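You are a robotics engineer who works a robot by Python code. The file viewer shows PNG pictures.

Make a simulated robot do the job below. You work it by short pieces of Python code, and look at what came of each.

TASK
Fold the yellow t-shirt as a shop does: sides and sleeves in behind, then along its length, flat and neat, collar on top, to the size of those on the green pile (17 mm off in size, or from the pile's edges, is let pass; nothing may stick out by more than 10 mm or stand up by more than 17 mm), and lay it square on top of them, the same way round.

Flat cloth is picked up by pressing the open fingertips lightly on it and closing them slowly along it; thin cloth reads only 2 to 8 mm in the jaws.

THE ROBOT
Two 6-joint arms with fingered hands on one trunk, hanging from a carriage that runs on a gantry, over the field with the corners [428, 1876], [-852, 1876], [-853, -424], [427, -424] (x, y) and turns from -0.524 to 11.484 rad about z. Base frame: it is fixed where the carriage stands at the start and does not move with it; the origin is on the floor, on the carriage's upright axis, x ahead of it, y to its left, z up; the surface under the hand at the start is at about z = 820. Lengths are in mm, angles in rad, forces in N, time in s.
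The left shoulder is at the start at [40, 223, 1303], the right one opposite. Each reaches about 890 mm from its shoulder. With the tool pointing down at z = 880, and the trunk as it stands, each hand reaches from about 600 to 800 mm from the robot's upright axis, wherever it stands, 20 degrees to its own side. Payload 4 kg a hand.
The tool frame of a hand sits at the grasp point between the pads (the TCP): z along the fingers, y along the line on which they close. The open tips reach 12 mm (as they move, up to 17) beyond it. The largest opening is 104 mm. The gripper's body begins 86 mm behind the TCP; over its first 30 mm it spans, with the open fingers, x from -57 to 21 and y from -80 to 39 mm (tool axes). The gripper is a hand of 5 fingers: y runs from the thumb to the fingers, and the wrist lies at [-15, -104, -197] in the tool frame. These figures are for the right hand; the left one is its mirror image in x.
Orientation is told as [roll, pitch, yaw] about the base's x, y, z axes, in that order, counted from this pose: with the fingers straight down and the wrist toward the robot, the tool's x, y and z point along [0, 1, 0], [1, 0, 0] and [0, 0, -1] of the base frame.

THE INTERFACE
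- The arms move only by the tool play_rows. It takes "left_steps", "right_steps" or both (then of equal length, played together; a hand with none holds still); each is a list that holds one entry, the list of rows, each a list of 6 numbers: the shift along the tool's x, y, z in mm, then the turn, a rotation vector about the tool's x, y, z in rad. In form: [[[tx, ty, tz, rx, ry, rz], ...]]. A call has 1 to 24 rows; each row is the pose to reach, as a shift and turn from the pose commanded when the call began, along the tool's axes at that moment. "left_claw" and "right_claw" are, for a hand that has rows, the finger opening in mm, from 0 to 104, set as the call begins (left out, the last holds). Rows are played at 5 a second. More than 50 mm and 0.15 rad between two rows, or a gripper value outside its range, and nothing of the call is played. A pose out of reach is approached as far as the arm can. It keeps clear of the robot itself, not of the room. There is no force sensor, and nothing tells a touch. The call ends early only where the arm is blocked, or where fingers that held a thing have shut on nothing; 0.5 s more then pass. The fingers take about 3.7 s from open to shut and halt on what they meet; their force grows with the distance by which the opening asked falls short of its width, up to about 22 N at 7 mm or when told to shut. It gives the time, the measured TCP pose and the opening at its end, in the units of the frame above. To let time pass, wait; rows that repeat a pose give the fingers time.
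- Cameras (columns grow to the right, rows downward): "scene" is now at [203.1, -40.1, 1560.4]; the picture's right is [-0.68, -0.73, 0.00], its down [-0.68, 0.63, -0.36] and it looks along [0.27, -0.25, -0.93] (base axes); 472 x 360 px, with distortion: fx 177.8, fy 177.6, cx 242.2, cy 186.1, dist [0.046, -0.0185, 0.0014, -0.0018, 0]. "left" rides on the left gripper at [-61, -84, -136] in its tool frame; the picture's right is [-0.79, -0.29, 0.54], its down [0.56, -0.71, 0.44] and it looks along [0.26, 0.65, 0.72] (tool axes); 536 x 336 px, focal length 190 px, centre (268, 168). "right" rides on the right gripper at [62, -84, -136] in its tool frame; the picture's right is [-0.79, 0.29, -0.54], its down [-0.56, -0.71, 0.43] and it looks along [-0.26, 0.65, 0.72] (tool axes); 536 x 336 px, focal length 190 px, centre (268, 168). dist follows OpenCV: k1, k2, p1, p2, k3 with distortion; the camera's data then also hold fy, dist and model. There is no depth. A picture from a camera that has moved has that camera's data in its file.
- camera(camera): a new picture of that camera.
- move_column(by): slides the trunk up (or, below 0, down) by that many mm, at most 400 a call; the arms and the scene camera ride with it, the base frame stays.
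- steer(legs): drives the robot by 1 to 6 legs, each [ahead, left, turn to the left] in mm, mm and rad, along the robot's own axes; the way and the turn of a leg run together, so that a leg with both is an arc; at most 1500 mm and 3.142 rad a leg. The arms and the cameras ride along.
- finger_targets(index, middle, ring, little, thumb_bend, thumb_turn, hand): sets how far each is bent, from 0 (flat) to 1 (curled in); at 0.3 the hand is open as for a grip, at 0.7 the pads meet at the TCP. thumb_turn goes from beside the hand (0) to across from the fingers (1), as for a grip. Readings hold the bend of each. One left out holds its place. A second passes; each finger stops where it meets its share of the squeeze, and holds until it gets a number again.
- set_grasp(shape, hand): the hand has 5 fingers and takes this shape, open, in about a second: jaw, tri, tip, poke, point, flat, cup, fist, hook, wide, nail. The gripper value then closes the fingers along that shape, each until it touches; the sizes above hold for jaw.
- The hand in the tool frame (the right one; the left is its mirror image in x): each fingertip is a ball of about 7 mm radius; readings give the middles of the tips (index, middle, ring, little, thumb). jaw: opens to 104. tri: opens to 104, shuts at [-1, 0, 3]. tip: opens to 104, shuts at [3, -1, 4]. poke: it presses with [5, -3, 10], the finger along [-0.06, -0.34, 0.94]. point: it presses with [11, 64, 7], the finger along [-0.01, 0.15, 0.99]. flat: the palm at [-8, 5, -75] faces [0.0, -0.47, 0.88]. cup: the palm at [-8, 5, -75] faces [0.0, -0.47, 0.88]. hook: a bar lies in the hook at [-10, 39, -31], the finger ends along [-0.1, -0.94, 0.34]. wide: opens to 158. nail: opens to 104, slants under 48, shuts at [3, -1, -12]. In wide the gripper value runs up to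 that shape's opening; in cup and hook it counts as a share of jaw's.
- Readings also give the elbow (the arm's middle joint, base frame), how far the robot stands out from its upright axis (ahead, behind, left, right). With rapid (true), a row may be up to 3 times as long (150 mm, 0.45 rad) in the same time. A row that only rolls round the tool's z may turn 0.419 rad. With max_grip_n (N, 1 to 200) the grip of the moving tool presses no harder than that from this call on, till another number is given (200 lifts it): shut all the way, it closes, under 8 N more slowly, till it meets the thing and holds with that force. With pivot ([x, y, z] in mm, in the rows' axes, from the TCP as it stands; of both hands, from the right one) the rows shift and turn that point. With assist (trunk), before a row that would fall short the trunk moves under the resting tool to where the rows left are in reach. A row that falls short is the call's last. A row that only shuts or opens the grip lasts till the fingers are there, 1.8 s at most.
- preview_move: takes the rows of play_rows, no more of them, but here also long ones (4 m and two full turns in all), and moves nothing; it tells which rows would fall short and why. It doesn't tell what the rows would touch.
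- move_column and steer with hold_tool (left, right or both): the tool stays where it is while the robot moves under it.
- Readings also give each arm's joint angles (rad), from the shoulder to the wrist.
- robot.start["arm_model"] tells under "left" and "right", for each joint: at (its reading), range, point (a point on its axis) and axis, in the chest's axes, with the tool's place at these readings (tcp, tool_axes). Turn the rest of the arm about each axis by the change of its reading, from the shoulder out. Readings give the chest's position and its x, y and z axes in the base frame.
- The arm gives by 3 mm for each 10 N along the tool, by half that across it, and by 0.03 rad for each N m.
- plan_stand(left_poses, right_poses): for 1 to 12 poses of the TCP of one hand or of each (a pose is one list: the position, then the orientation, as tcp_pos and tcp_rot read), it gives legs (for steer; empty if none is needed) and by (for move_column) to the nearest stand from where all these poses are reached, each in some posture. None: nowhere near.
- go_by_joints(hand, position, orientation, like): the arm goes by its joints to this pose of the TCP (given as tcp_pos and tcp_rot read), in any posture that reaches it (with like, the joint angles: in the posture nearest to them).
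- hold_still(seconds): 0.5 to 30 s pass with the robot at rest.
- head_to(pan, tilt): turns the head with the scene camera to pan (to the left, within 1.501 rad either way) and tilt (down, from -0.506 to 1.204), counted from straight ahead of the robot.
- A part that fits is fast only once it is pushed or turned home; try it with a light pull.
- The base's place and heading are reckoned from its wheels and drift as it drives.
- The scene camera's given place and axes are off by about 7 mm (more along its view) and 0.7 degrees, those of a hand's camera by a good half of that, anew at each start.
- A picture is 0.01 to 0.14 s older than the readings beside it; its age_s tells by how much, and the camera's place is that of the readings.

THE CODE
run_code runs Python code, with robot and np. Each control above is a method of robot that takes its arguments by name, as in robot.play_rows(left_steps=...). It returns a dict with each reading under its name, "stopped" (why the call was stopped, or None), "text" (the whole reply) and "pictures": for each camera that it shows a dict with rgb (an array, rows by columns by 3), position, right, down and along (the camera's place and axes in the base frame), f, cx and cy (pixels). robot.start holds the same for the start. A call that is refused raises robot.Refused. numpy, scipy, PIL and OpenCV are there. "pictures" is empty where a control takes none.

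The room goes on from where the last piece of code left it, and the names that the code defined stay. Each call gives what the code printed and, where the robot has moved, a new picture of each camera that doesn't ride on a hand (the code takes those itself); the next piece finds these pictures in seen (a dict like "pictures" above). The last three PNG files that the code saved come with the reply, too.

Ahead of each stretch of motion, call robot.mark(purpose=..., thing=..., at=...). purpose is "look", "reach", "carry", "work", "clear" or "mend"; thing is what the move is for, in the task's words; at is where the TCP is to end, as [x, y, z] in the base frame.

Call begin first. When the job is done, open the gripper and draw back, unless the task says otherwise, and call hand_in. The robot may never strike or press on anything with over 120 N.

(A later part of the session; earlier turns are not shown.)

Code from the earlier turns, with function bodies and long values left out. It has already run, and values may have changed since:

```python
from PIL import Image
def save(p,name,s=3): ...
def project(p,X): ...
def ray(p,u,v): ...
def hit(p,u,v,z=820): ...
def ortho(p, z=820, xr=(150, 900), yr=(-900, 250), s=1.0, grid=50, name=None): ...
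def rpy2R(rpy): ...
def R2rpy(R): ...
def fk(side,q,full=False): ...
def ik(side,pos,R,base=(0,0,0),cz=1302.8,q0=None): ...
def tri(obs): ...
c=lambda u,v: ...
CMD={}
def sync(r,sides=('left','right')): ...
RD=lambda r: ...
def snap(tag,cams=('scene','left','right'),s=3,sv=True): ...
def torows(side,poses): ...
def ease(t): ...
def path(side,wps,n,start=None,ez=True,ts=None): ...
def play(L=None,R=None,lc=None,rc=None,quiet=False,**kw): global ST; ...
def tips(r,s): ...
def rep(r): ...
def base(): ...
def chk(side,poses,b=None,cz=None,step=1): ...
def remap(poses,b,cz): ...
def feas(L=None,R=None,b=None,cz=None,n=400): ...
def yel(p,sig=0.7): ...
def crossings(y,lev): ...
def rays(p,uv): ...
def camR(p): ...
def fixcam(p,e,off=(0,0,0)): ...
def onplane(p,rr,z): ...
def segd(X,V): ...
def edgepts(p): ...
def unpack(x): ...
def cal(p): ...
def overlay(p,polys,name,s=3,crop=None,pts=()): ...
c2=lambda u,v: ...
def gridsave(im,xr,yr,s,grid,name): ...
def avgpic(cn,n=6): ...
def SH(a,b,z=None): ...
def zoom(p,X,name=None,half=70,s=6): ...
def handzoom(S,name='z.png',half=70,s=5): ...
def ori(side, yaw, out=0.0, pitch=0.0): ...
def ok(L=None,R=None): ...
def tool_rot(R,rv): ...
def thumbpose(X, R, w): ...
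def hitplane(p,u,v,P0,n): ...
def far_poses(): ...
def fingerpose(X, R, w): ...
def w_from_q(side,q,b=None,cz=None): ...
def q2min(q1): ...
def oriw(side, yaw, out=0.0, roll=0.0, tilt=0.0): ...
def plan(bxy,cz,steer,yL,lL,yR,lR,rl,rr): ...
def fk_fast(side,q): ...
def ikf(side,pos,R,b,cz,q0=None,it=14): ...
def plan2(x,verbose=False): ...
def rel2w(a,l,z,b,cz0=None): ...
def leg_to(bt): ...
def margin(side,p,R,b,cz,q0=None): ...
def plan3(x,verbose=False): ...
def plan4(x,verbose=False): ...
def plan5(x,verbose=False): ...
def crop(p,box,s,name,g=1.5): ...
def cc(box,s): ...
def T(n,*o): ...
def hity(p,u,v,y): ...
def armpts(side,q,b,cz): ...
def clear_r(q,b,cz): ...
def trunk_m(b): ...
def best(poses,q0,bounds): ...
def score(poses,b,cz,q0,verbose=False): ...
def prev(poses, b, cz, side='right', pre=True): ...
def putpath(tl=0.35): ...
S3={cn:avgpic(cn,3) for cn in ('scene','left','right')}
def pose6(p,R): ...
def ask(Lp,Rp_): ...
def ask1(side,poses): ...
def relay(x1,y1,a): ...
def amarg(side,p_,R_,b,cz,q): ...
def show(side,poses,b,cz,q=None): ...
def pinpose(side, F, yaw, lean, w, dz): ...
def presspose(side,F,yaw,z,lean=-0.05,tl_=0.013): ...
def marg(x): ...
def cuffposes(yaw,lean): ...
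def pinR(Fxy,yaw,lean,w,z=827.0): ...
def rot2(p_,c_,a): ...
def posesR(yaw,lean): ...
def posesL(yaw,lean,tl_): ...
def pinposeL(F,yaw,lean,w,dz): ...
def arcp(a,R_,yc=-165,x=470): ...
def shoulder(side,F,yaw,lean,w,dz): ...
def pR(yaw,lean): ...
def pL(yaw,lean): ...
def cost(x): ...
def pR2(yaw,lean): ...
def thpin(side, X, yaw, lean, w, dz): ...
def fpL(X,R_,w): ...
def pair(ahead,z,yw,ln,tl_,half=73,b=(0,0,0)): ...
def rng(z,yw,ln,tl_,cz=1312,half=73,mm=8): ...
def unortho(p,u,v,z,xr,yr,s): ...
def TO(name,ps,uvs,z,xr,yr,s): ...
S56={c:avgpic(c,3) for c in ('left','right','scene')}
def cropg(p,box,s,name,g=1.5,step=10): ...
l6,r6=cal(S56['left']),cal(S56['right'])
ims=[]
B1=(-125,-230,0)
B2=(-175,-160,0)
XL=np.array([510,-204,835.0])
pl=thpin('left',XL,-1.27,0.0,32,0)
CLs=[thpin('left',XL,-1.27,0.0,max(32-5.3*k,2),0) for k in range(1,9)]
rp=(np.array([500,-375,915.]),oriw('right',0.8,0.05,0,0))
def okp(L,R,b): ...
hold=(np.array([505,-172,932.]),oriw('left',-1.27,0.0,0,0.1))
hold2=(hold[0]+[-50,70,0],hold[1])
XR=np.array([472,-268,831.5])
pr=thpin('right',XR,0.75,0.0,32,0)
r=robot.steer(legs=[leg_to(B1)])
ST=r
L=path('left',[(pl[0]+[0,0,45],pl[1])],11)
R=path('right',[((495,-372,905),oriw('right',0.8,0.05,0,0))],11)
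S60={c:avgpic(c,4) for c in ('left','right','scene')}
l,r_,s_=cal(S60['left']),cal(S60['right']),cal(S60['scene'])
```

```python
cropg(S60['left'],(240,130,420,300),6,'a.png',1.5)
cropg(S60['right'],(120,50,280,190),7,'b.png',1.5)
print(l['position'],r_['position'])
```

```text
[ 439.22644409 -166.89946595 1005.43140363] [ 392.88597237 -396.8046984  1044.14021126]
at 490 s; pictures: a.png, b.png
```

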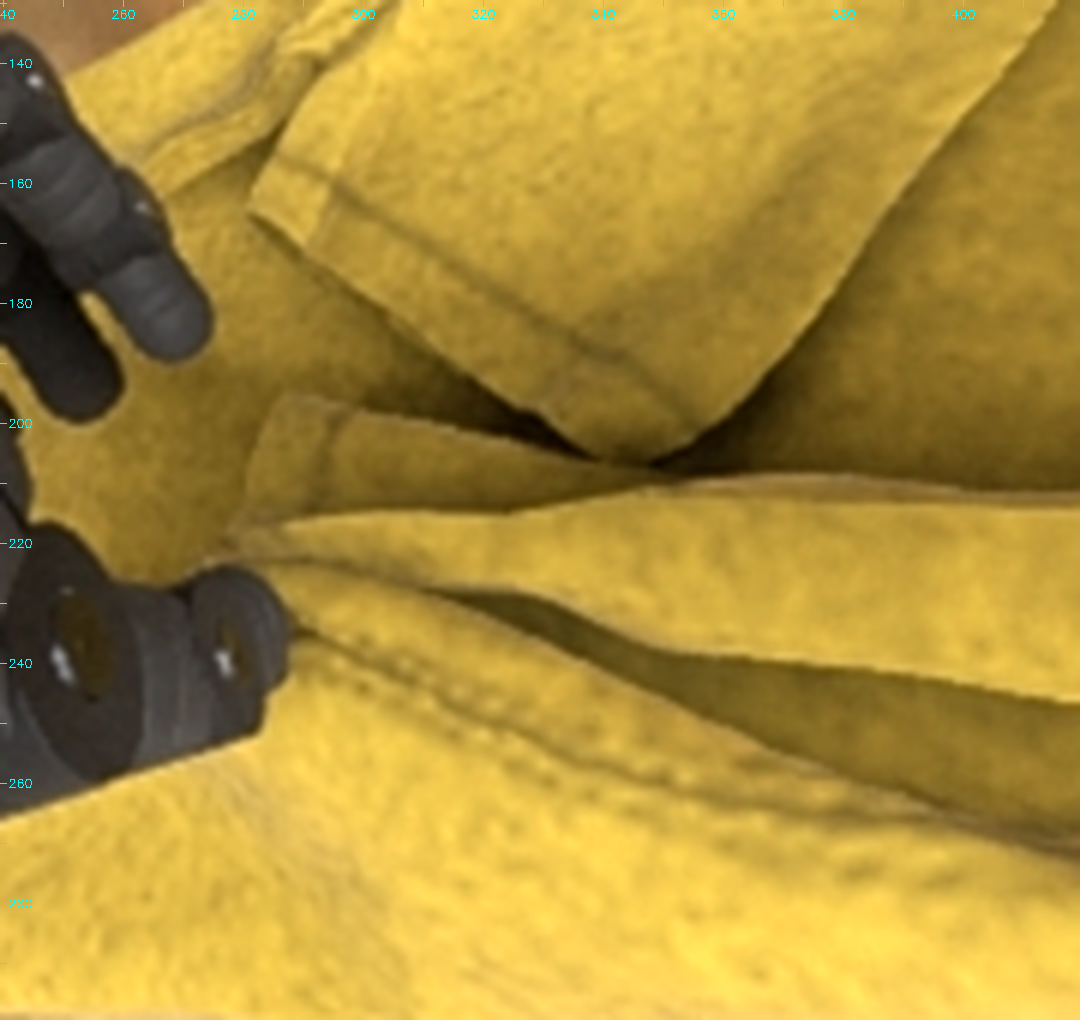

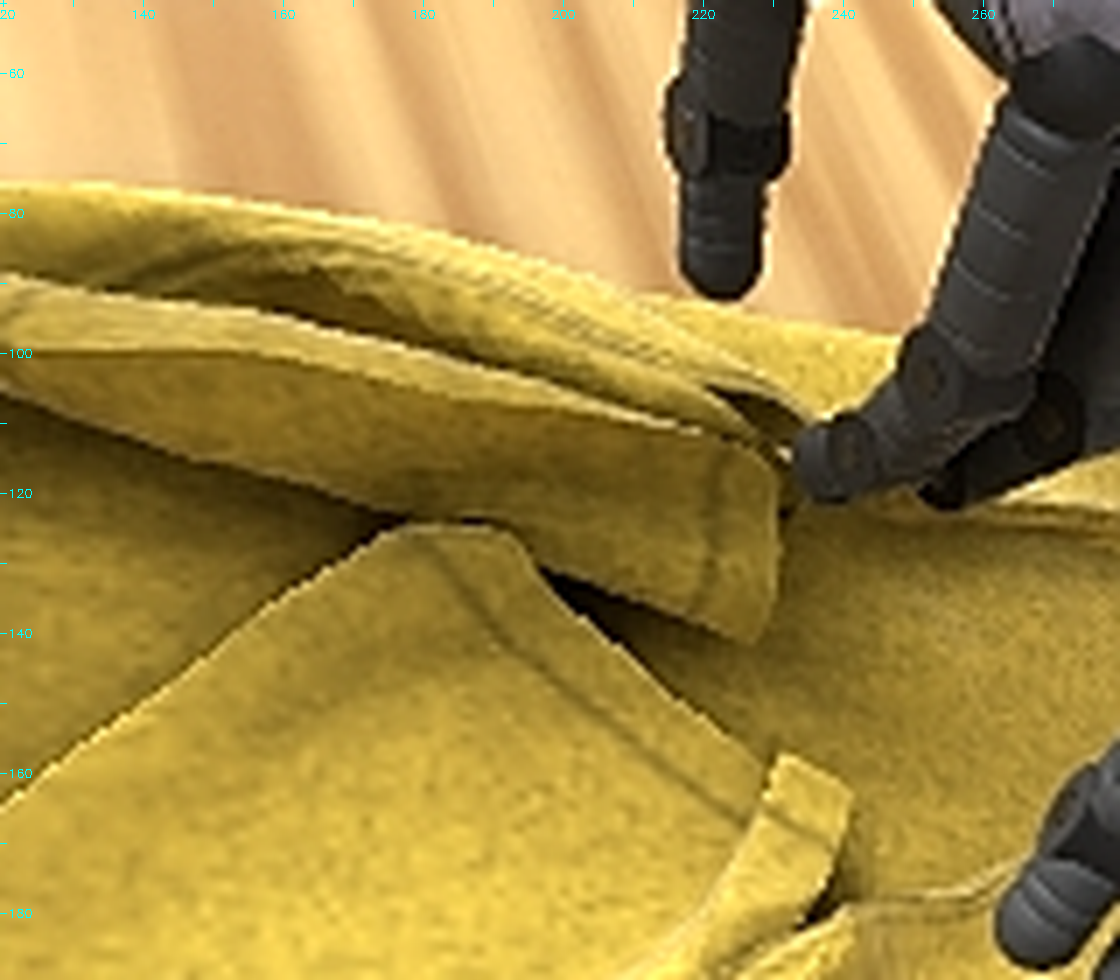

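```python
XL=np.array([490,-202,839.5])
pl=thpin('left',XL,-1.27,0.0,32,0); CLs=[thpin('left',XL,-1.27,0.0,max(32-5.3*k,2),0) for k in range(1,9)]
L=path('left',[(pl[0]+[0,0,22],pl[1]),pl],8)
ok(L+CLs,None)
robot.mark(purpose='mend',thing='left sleeve of the yellow t-shirt',at=list(map(float,CLs[-1][0])))
play(L,None,quiet=True)
Sa={c:avgpic(c,2) for c in ('left','right')}
cropg(Sa['left'],(220,120,400,290),5,'a.png',1.5)
cropg(Sa['right'],(120,50,280,190),6,'b.png',1.5)
rep(ST)
```

```text
t 492.9 stopped None chest [-123.2, -231.5, 1312.2]
  left [495.8, -224.4, 842.2] [0.0, -0.019, -1.272] err [-1.1 -0.  -0.7] w 31.6 bend [0.58, 0.58, 0.57, 0.58, 0.59, 1.0]
     tips [[-8.3, 23.2, 3.8], [8.9, 23.0, 4.4], [29.1, 23.4, 0.7], [47.8, 23.9, -12.4], [0.1, -24.0, 2.9]]
  right [495.5, -372.1, 904.7] [0.054, -0.002, 0.799] err [ 0.5 -0.1 -0.3] w 31.2 bend [0.58, 0.58, 0.58, 0.58, 0.58, 1.0]
     tips [[8.1, 22.2, 4.3], [-9.7, 22.7, 3.8], [-28.1, 23.1, -0.1], [-47.8, 25.1, -11.8], [0.1, -24.5, 3.3]]
at 493 s; pictures: scene, a.png, b.png
```

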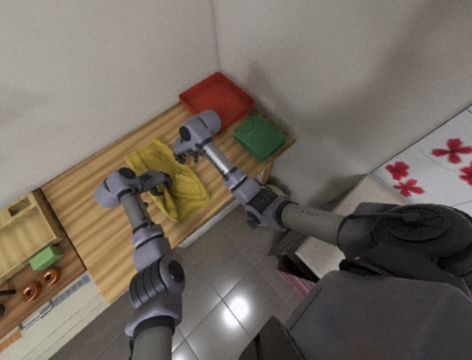

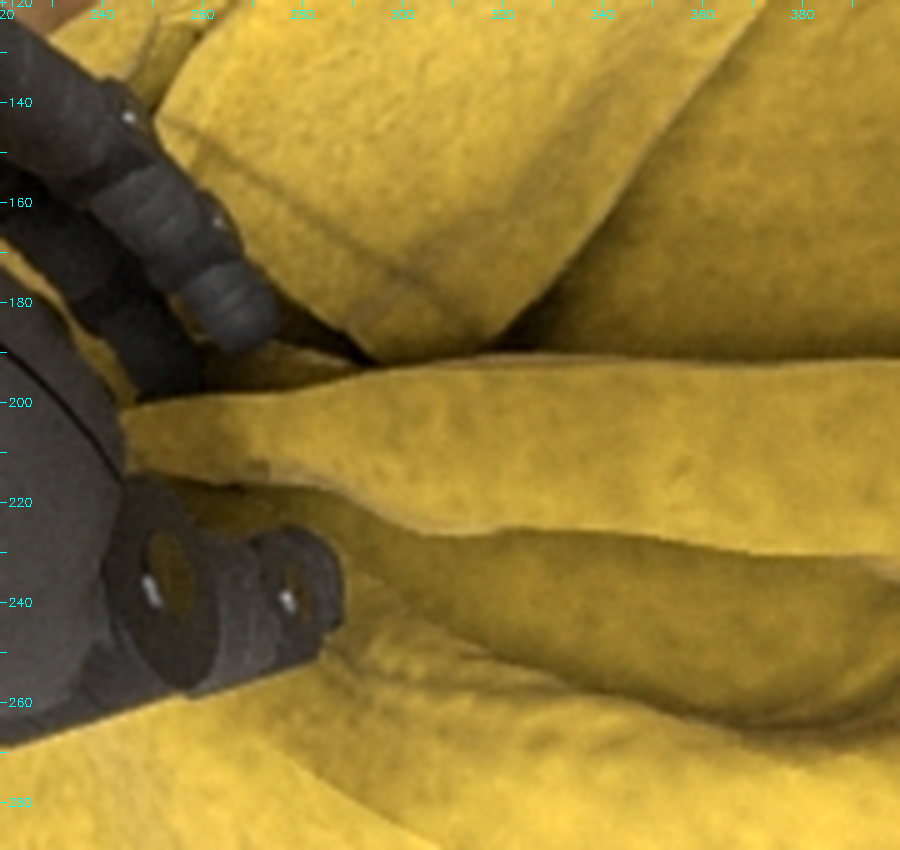

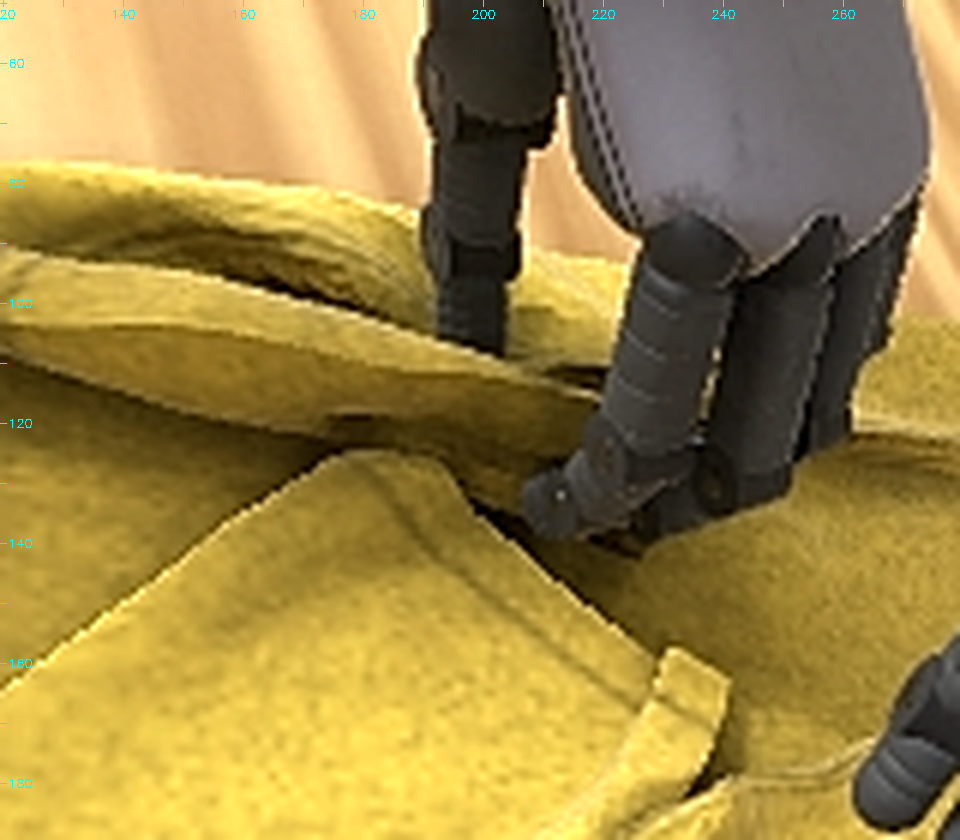

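```python
CLs=[thpin('left',XL+np.array([0.3,-1,0.1])*min(k,6),-1.27,0.0,max(32-5.3*k,2),0) for k in range(1,9)]
play(CLs,None,lc=0)
pl_,Rl_=CMD['left']
L=path('left',[(pl_+[-3,2,30],Rl_),((488,-195,900),oriw('left',-1.27,0,0,0.05))],8)
ok(L,None); play(L,None)
Sa={c:avgpic(c,2) for c in ('left','right')}
Image.fromarray(np.vstack([Sa['left']['rgb'],Sa['right']['rgb']])).resize((1072,1344),Image.BICUBIC).save('h.png')
```

```text
t 494.9 stopped None chest [-123.1, -231.5, 1312.2]
  left [494.1, -216.3, 843.4] [-0.003, -0.061, -1.274] err [-0.2 -0.4 -0.1] w 0.0 bend [0.69, 0.7, 0.72, 0.72, 0.7, 1.0]
     tips [[-6.0, 5.3, 5.3], [10.0, 3.9, 5.7], [25.8, 0.4, 1.5], [43.2, 0.3, -11.9], [-0.3, -8.0, 3.8]]
  right [495.6, -372.1, 904.8] [0.054, -0.002, 0.799] err [ 0.6 -0.1 -0.2] w 31.2 bend [0.58, 0.58, 0.58, 0.58, 0.58, 1.0]
     tips [[8.1, 22.2, 4.3], [-9.7, 22.7, 3.8], [-28.1, 23.1, -0.1], [-47.8, 25.1, -11.8], [0.1, -24.5, 3.3]]
t 496.9 stopped None chest [-123.1, -231.4, 1312.2]
  left [487.4, -194.6, 899.6] [0.002, -0.051, -1.272] err [-0.6  0.4 -0.4] w 0.0 bend [0.7, 0.7, 0.72, 0.72, 0.7, 1.0]
     tips [[-5.3, 6.3, 4.9], [10.0, 3.9, 5.7], [25.8, 0.4, 1.5], [43.2, 0.3, -11.9], [-0.3, -8.0, 3.8]]
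  right [495.6, -372.0, 904.8] [0.054, -0.002, 0.799] err [ 0.6  0.  -0.2] w 31.2 bend [0.58, 0.58, 0.58, 0.58, 0.58, 1.0]
     tips [[8.1, 22.2, 4.3], [-9.7, 22.7, 3.8], [-28.1, 23.1, -0.1], [-47.8, 25.1, -11.8], [0.1, -24.5, 3.3]]
at 497 s; pictures: scene, h.png
```

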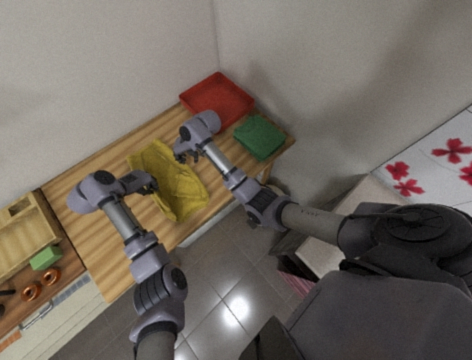

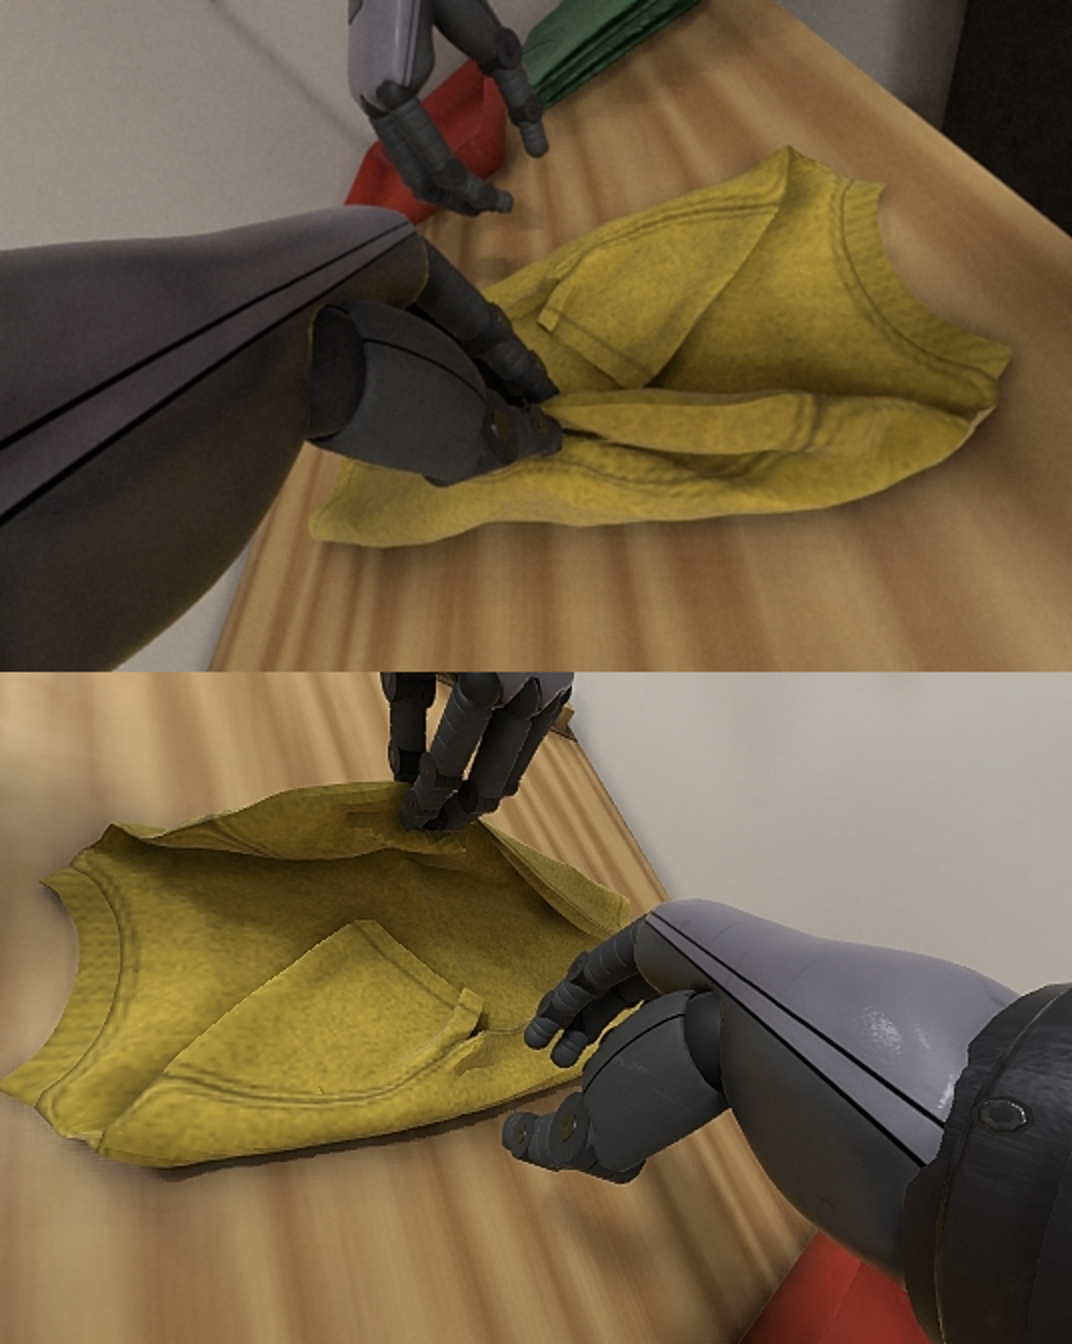

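```python
cropg(Sa['left'],(240,170,440,280),6,'a.png',1.7)
cropg(Sa['right'],(110,30,320,150),6,'b.png',2.2)
l,r_=cal(Sa['left']),cal(Sa['right'])
T('L seam on ridge',(l,404,200),(r_,115,87))
s_=cal(avgpic('scene',4)); ortho(s_,826,(310,800),(-400,-110),1.8,25,'o.png')
```

```text
L seam on ridge [ 397.2 -193.2  847. ] [[-3.4, 0.6], [-2.7, -0.5]]
at 497 s; pictures: a.png, b.png, o.png
```

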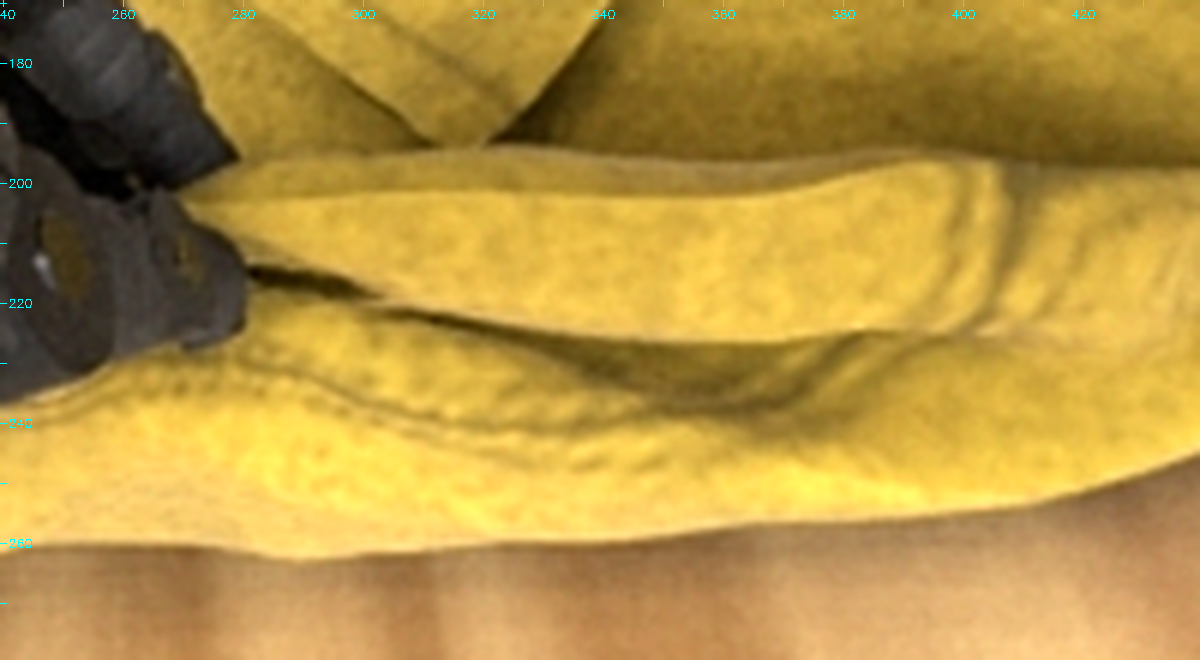

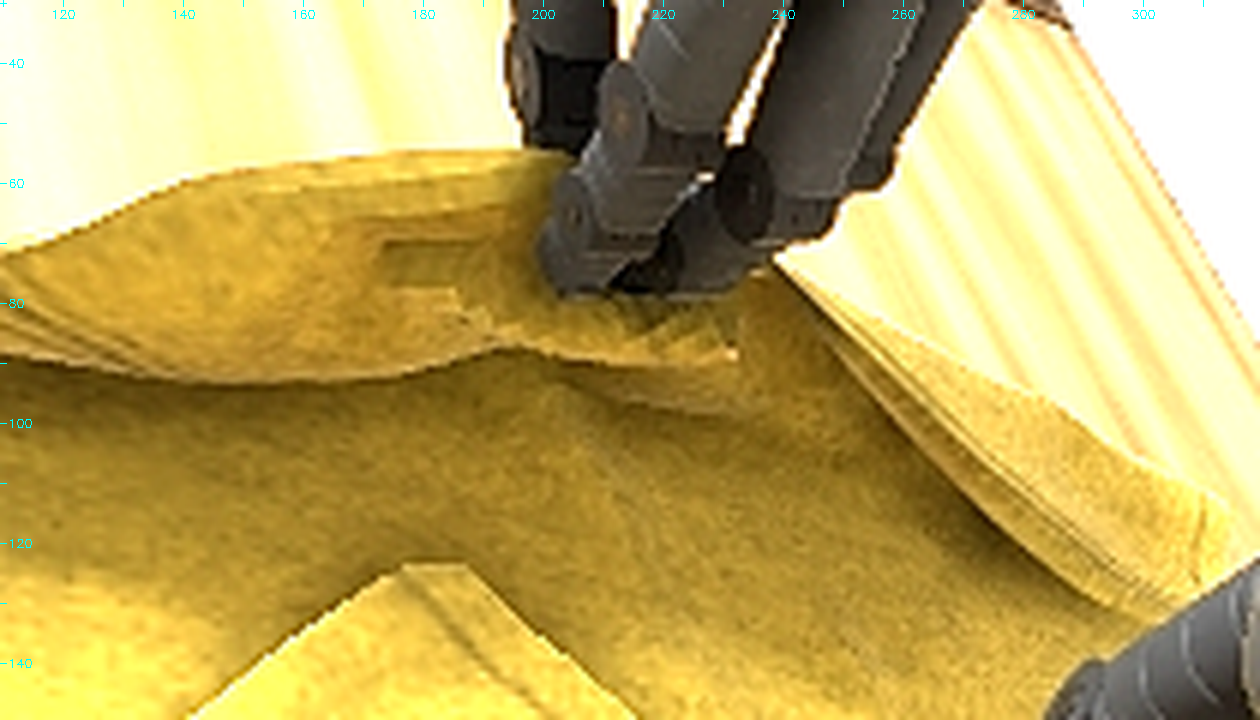

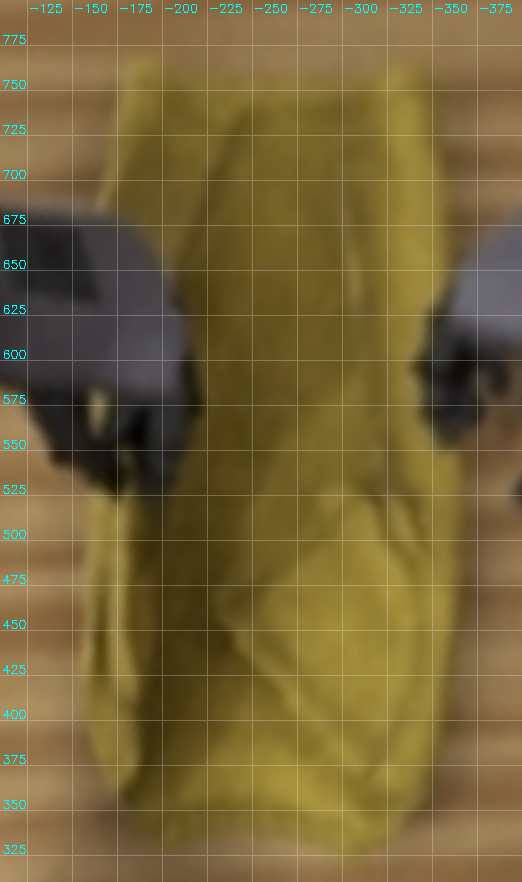

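```python
L=path('left',[((478,-160,922),oriw('left',-1.27,0,0,0.12))],7)
ok(L,None); play(L,None)
Sa={c:avgpic(c,3) for c in ('left','right')}
cropg(Sa['left'],(200,140,460,300),5,'a.png',1.7)
cropg(Sa['right'],(20,10,330,170),4,'b.png',2.0)
```

```text
t 499.4 stopped None chest [-123.1, -231.5, 1312.2]
  left [476.9, -160.3, 922.1] [0.003, -0.119, -1.274] err [-1.1 -0.3  0.1] w 0.0 bend [0.69, 0.7, 0.72, 0.72, 0.7, 1.0]
     tips [[-5.3, 6.3, 4.9], [10.0, 3.9, 5.7], [25.8, 0.4, 1.5], [43.2, 0.3, -11.9], [-0.3, -8.0, 3.8]]
  right [495.6, -372.1, 904.8] [0.054, -0.002, 0.799] err [ 0.6 -0.1 -0.2] w 31.2 bend [0.58, 0.58, 0.58, 0.58, 0.58, 1.0]
     tips [[8.1, 22.2, 4.3], [-9.7, 22.7, 3.8], [-28.1, 23.1, -0.1], [-47.8, 25.1, -11.8], [0.1, -24.5, 3.3]]
at 500 s; pictures: scene, a.png, b.png
```

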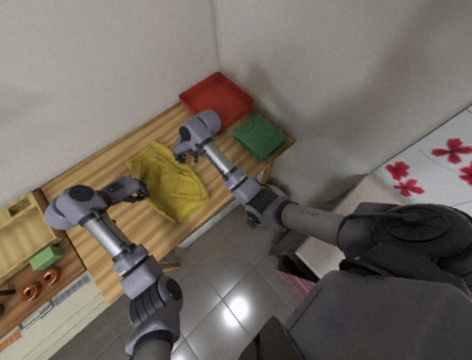

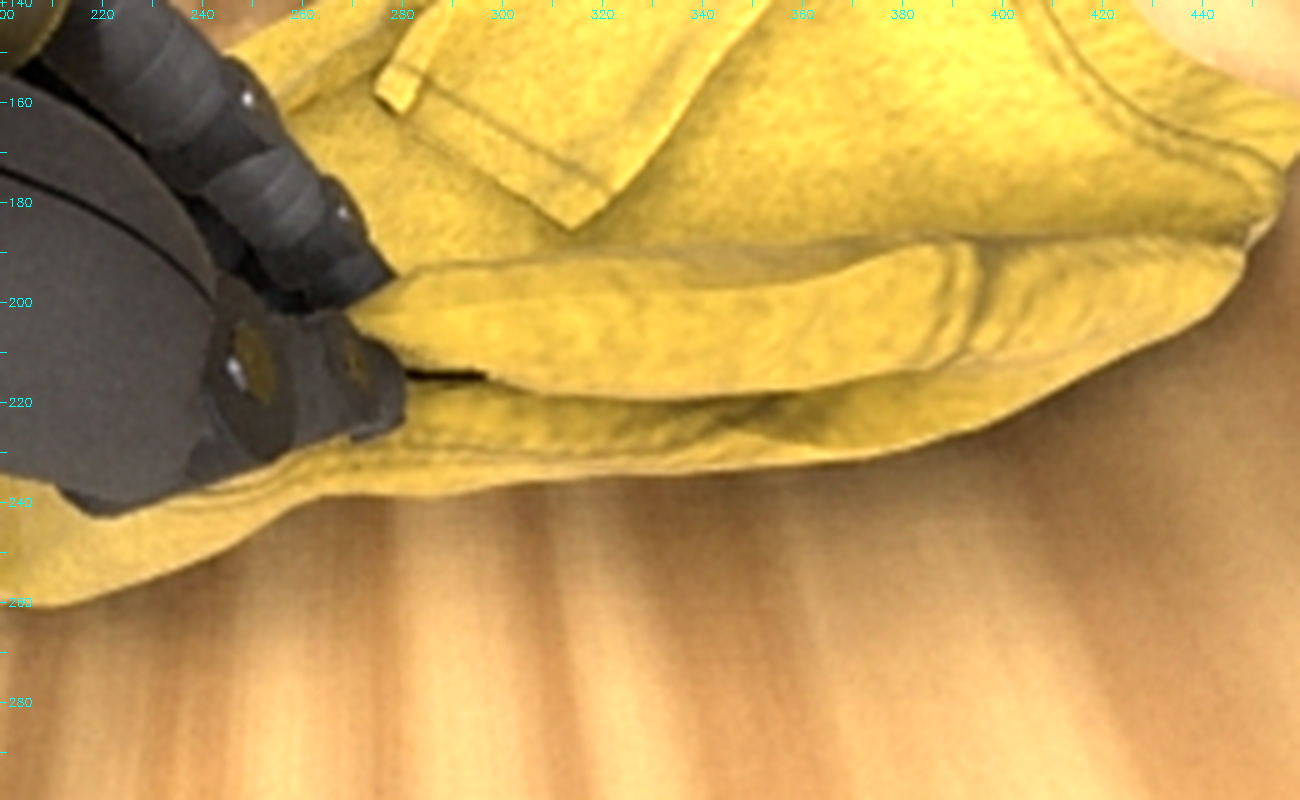

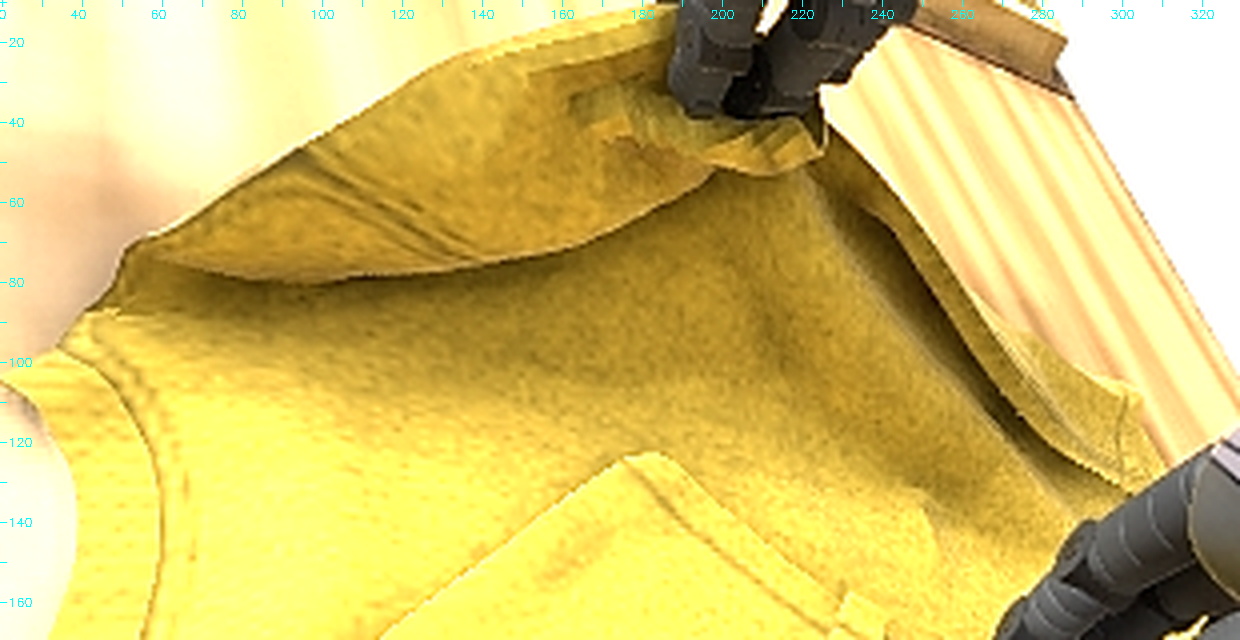

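```python
robot.mark(purpose='mend',thing='right sleeve of the yellow t-shirt',at=[480,-252,882])
L=path('left',[((478,-128,908),oriw('left',-1.27,0,0,0.18)),((478,-103,886),oriw('left',-1.27,0,0,0.22))],8)
R=path('right',[((530,-322,884),oriw('right',0.75,0.0,0,0))],8)
ok(L,R); print(okp([L[-1]],[(R[-1][0]+[-45,70,0],R[-1][1])],(-170,-160,0)))
play(L,R,quiet=True)
r=robot.steer(legs=[leg_to((-170,-160,0))],hold_tool='left'); ST=r; sync(r); rep(r); print(base())
S61={c:avgpic(c,4) for c in ('left','right','scene')}
l,r_,s_=cal(S61['left']),cal(S61['right']),cal(S61['scene'])
Image.fromarray(np.vstack([S61['left']['rgb'],S61['right']['rgb']])).resize((1072,1344),Image.BICUBIC).save('h.png')
a=[ortho(p,830,(310,620),(-390,-120),2.0,25,f'o{i}.png') for i,p in enumerate((l,r_,s_))]
Image.fromarray(np.hstack([np.array(Image.open(f'o{i}.png')) for i in range(3)])).save('o.png')
Image.open('h.png').save('h2.png')
```

```text
OK
t 504.0 stopped None chest [-167.4, -164.4, 1312.2]
  left [477.4, -104.7, 886.2] [-0.003, -0.218, -1.271] err [0. 0. 0.] w 0.0 bend [0.69, 0.7, 0.72, 0.72, 0.7, 1.0]
     tips [[-5.3, 6.3, 4.9], [10.0, 3.9, 5.7], [25.8, 0.4, 1.5], [43.2, 0.3, -11.9], [-0.4, -6.7, 3.8]]
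  right [485.4, -259.1, 883.6] [-0.002, 0.0, 0.749] err [0. 0. 0.] w 31.2 bend [0.58, 0.58, 0.58, 0.58, 0.58, 1.0]
     tips [[8.1, 22.2, 4.3], [-9.7, 22.7, 3.8], [-28.1, 23.1, -0.1], [-47.8, 25.1, -11.8], [0.1, -24.5, 3.3]]
(-170.8, -165.7, -0.002)
at 504 s; pictures: scene, o2.png, o.png, h2.png
```

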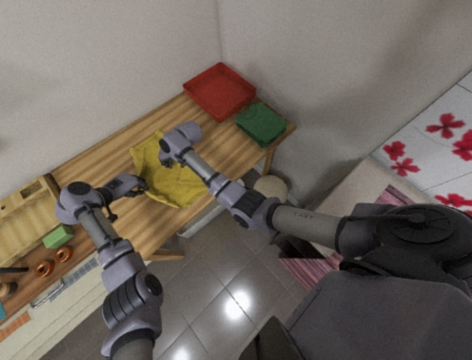

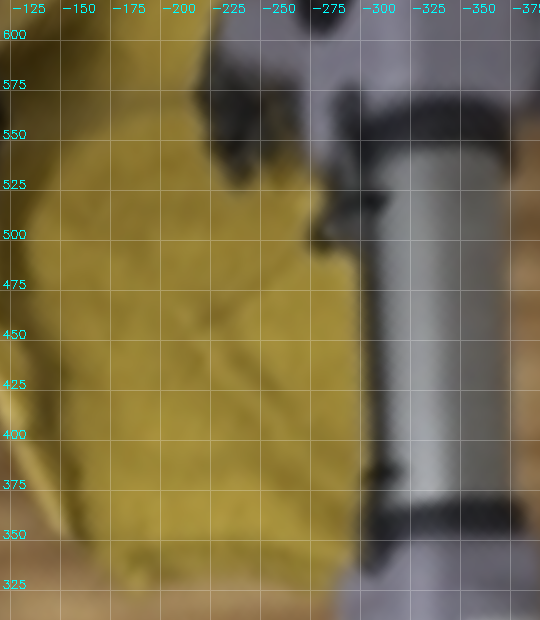

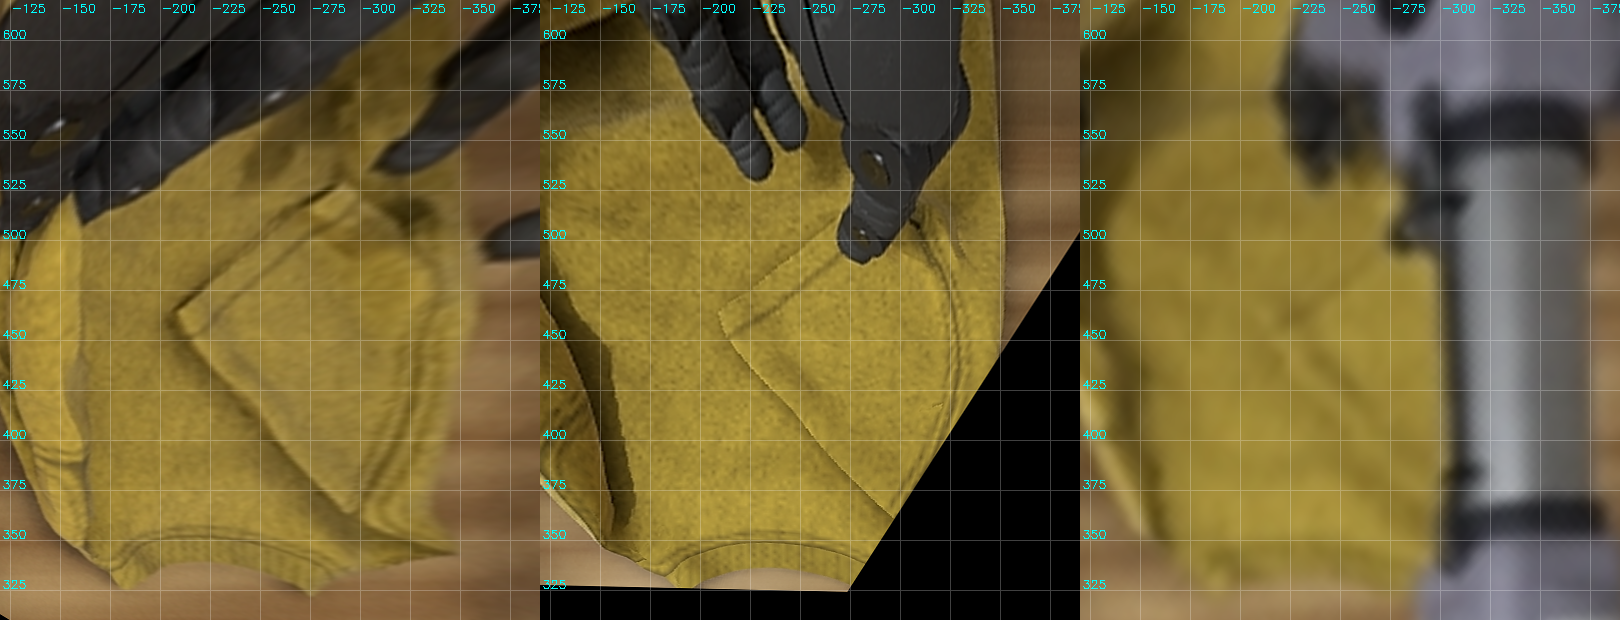

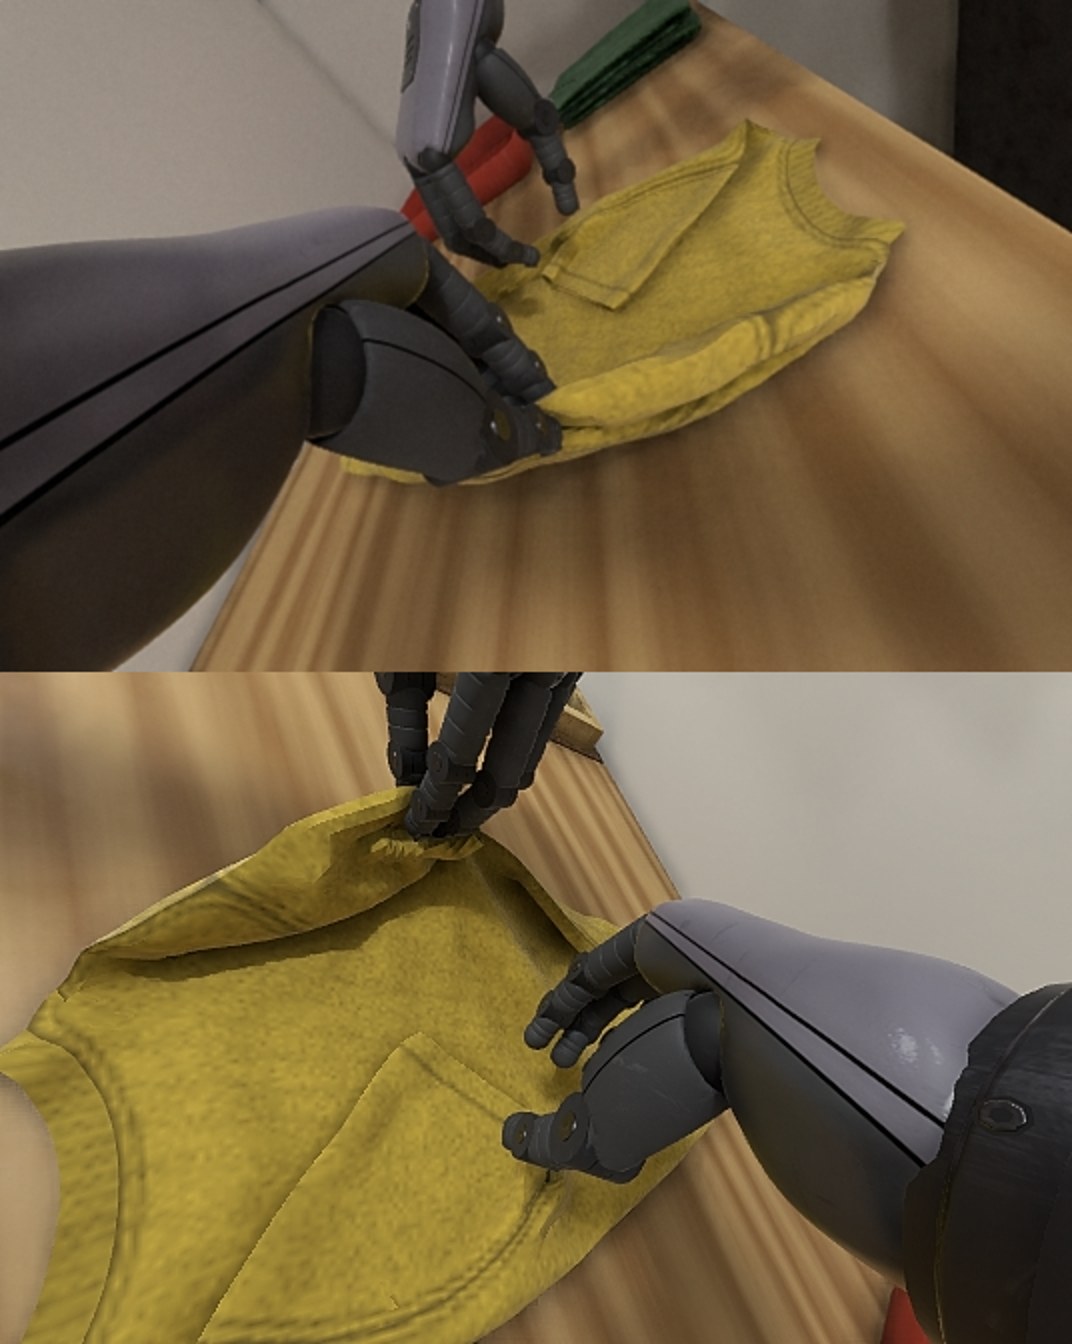

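```python
cropg(S61['left'],(240,50,460,190),5,'a.png',1.3)
cropg(S61['right'],(90,150,320,336),5,'b.png',1.4)
T('cuff top',(l,307,154.5),(r_,207,180.5))
T('stitch top',(l,314,148),(r_,200,187))
T('seam end',(l,371,74),(r_,99,335))
T('armpit',(l,284,115),(r_,274,252))
```

```text
cuff top [ 463.1 -208.7  827.9] [[1.0, -0.1], [1.2, -0.4]]
stitch top [ 452.7 -214.6  828.5] [[0.6, -0.1], [0.7, -0.2]]
seam end [ 360.  -296.   837.6] [[-1.7, 1.0], [-4.7, 2.2]]
armpit [ 492.8 -304.   847.6] [[-1.9, -0.0], [-2.9, 1.3]]
at 504 s; pictures: a.png, b.png
```

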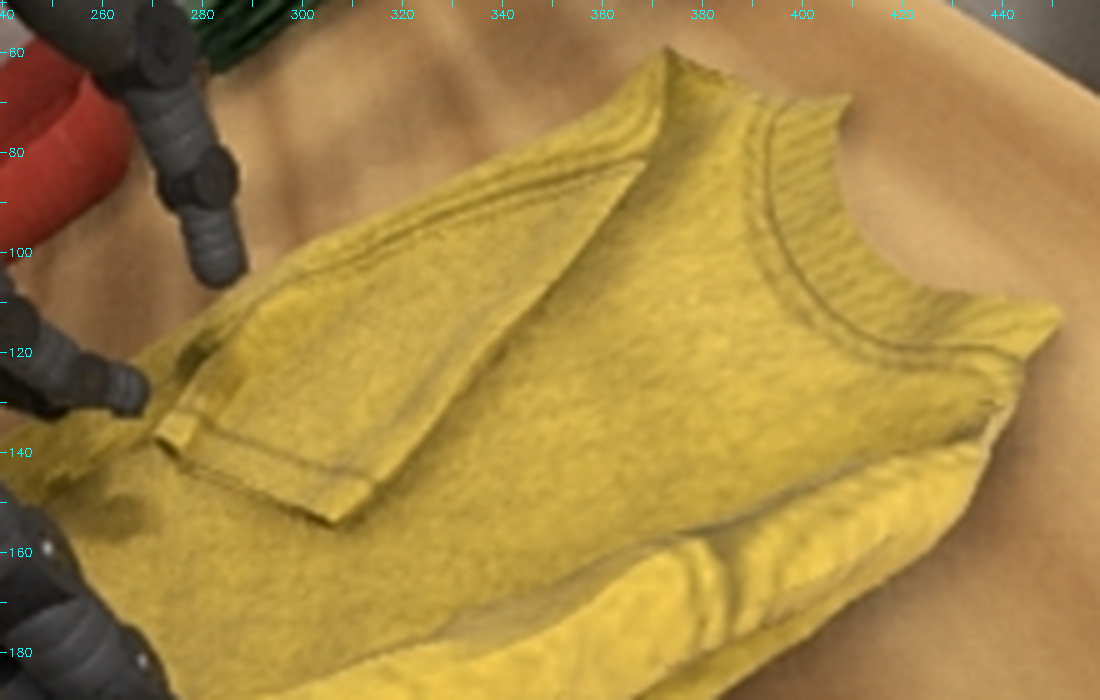

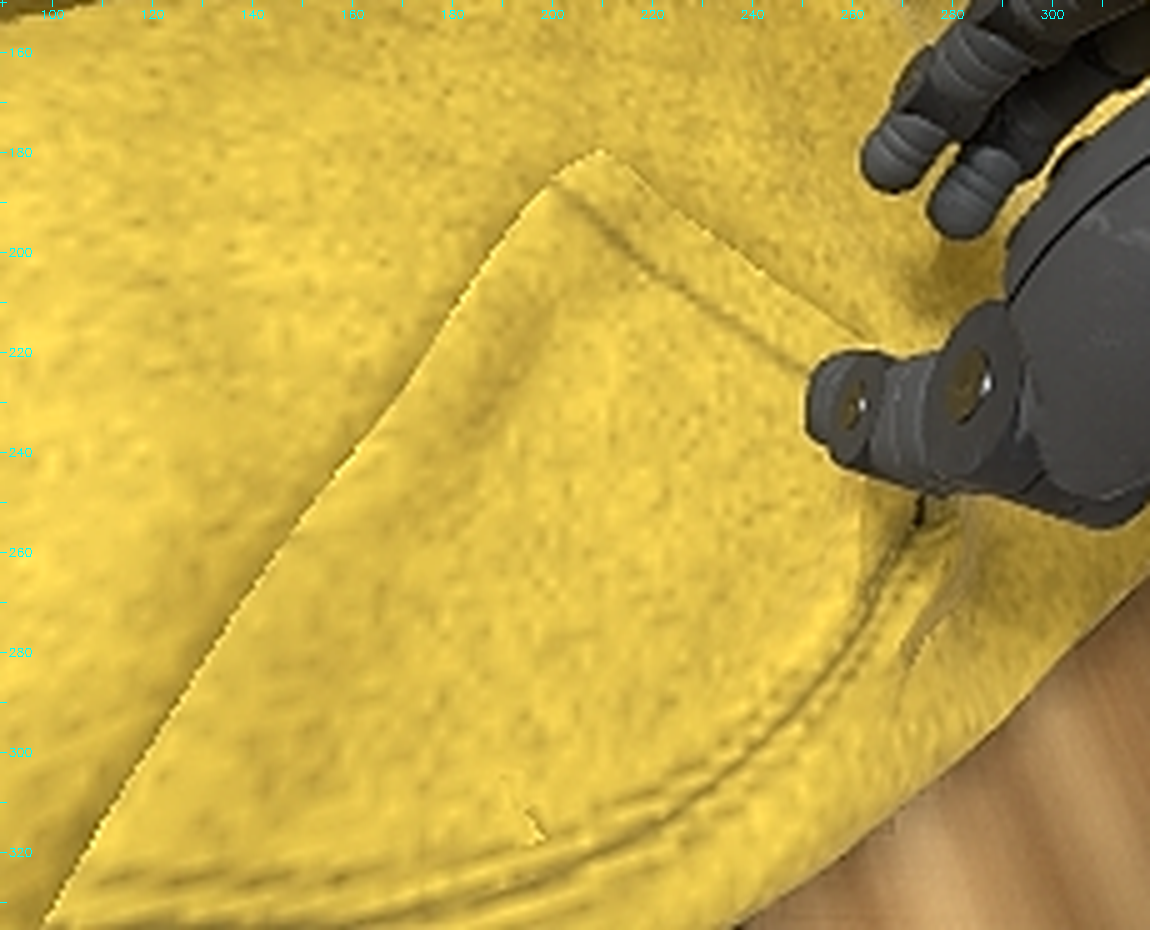

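```python
XR=np.array([461.5,-246.5,830.3])
pr=thpin('right',XR,0.72,0.0,32,1.8)
R=path('right',[(pr[0]+[0,0,20],pr[1]),pr],8)
ok(None,R); play(None,R)
print(np.round(tips(ST,'right'),1))
Sa={c:avgpic(c,3) for c in ('left','right')}
cropg(Sa['left'],(240,80,400,200),6,'a.png',1.3)
cropg(Sa['right'],(180,130,340,280),6,'b.png',1.5)
```

```text
t 506.1 stopped None chest [-167.4, -164.2, 1312.3]
  left [477.2, -104.3, 886.0] [-0.003, -0.218, -1.271] err [-0.2  0.4 -0.2] w 0.0 bend [0.69, 0.7, 0.72, 0.72, 0.7, 1.0]
     tips [[-5.3, 6.3, 4.9], [10.0, 3.9, 5.7], [25.8, 0.4, 1.5], [43.2, 0.3, -11.9], [-0.4, -6.7, 3.8]]
  right [479.7, -230.6, 834.2] [-0.002, 0.018, 0.721] err [0.5 0.4 1.4] w 32.0 bend [0.58, 0.58, 0.58, 0.58, 0.58, 1.0]
     tips [[8.1, 22.2, 4.3], [-9.7, 22.7, 3.8], [-28.1, 23.1, -0.1], [-47.8, 25.1, -11.8], [0.3, -25.1, 1.9]]
[[ 491.  -209.9  829.5]
 [ 503.1 -223.   830. ]
 [ 515.6 -236.5  833.9]
 [ 530.3 -249.8  845.6]
 [ 460.6 -247.   832.8]]
at 506 s; pictures: scene, a.png, b.png
```

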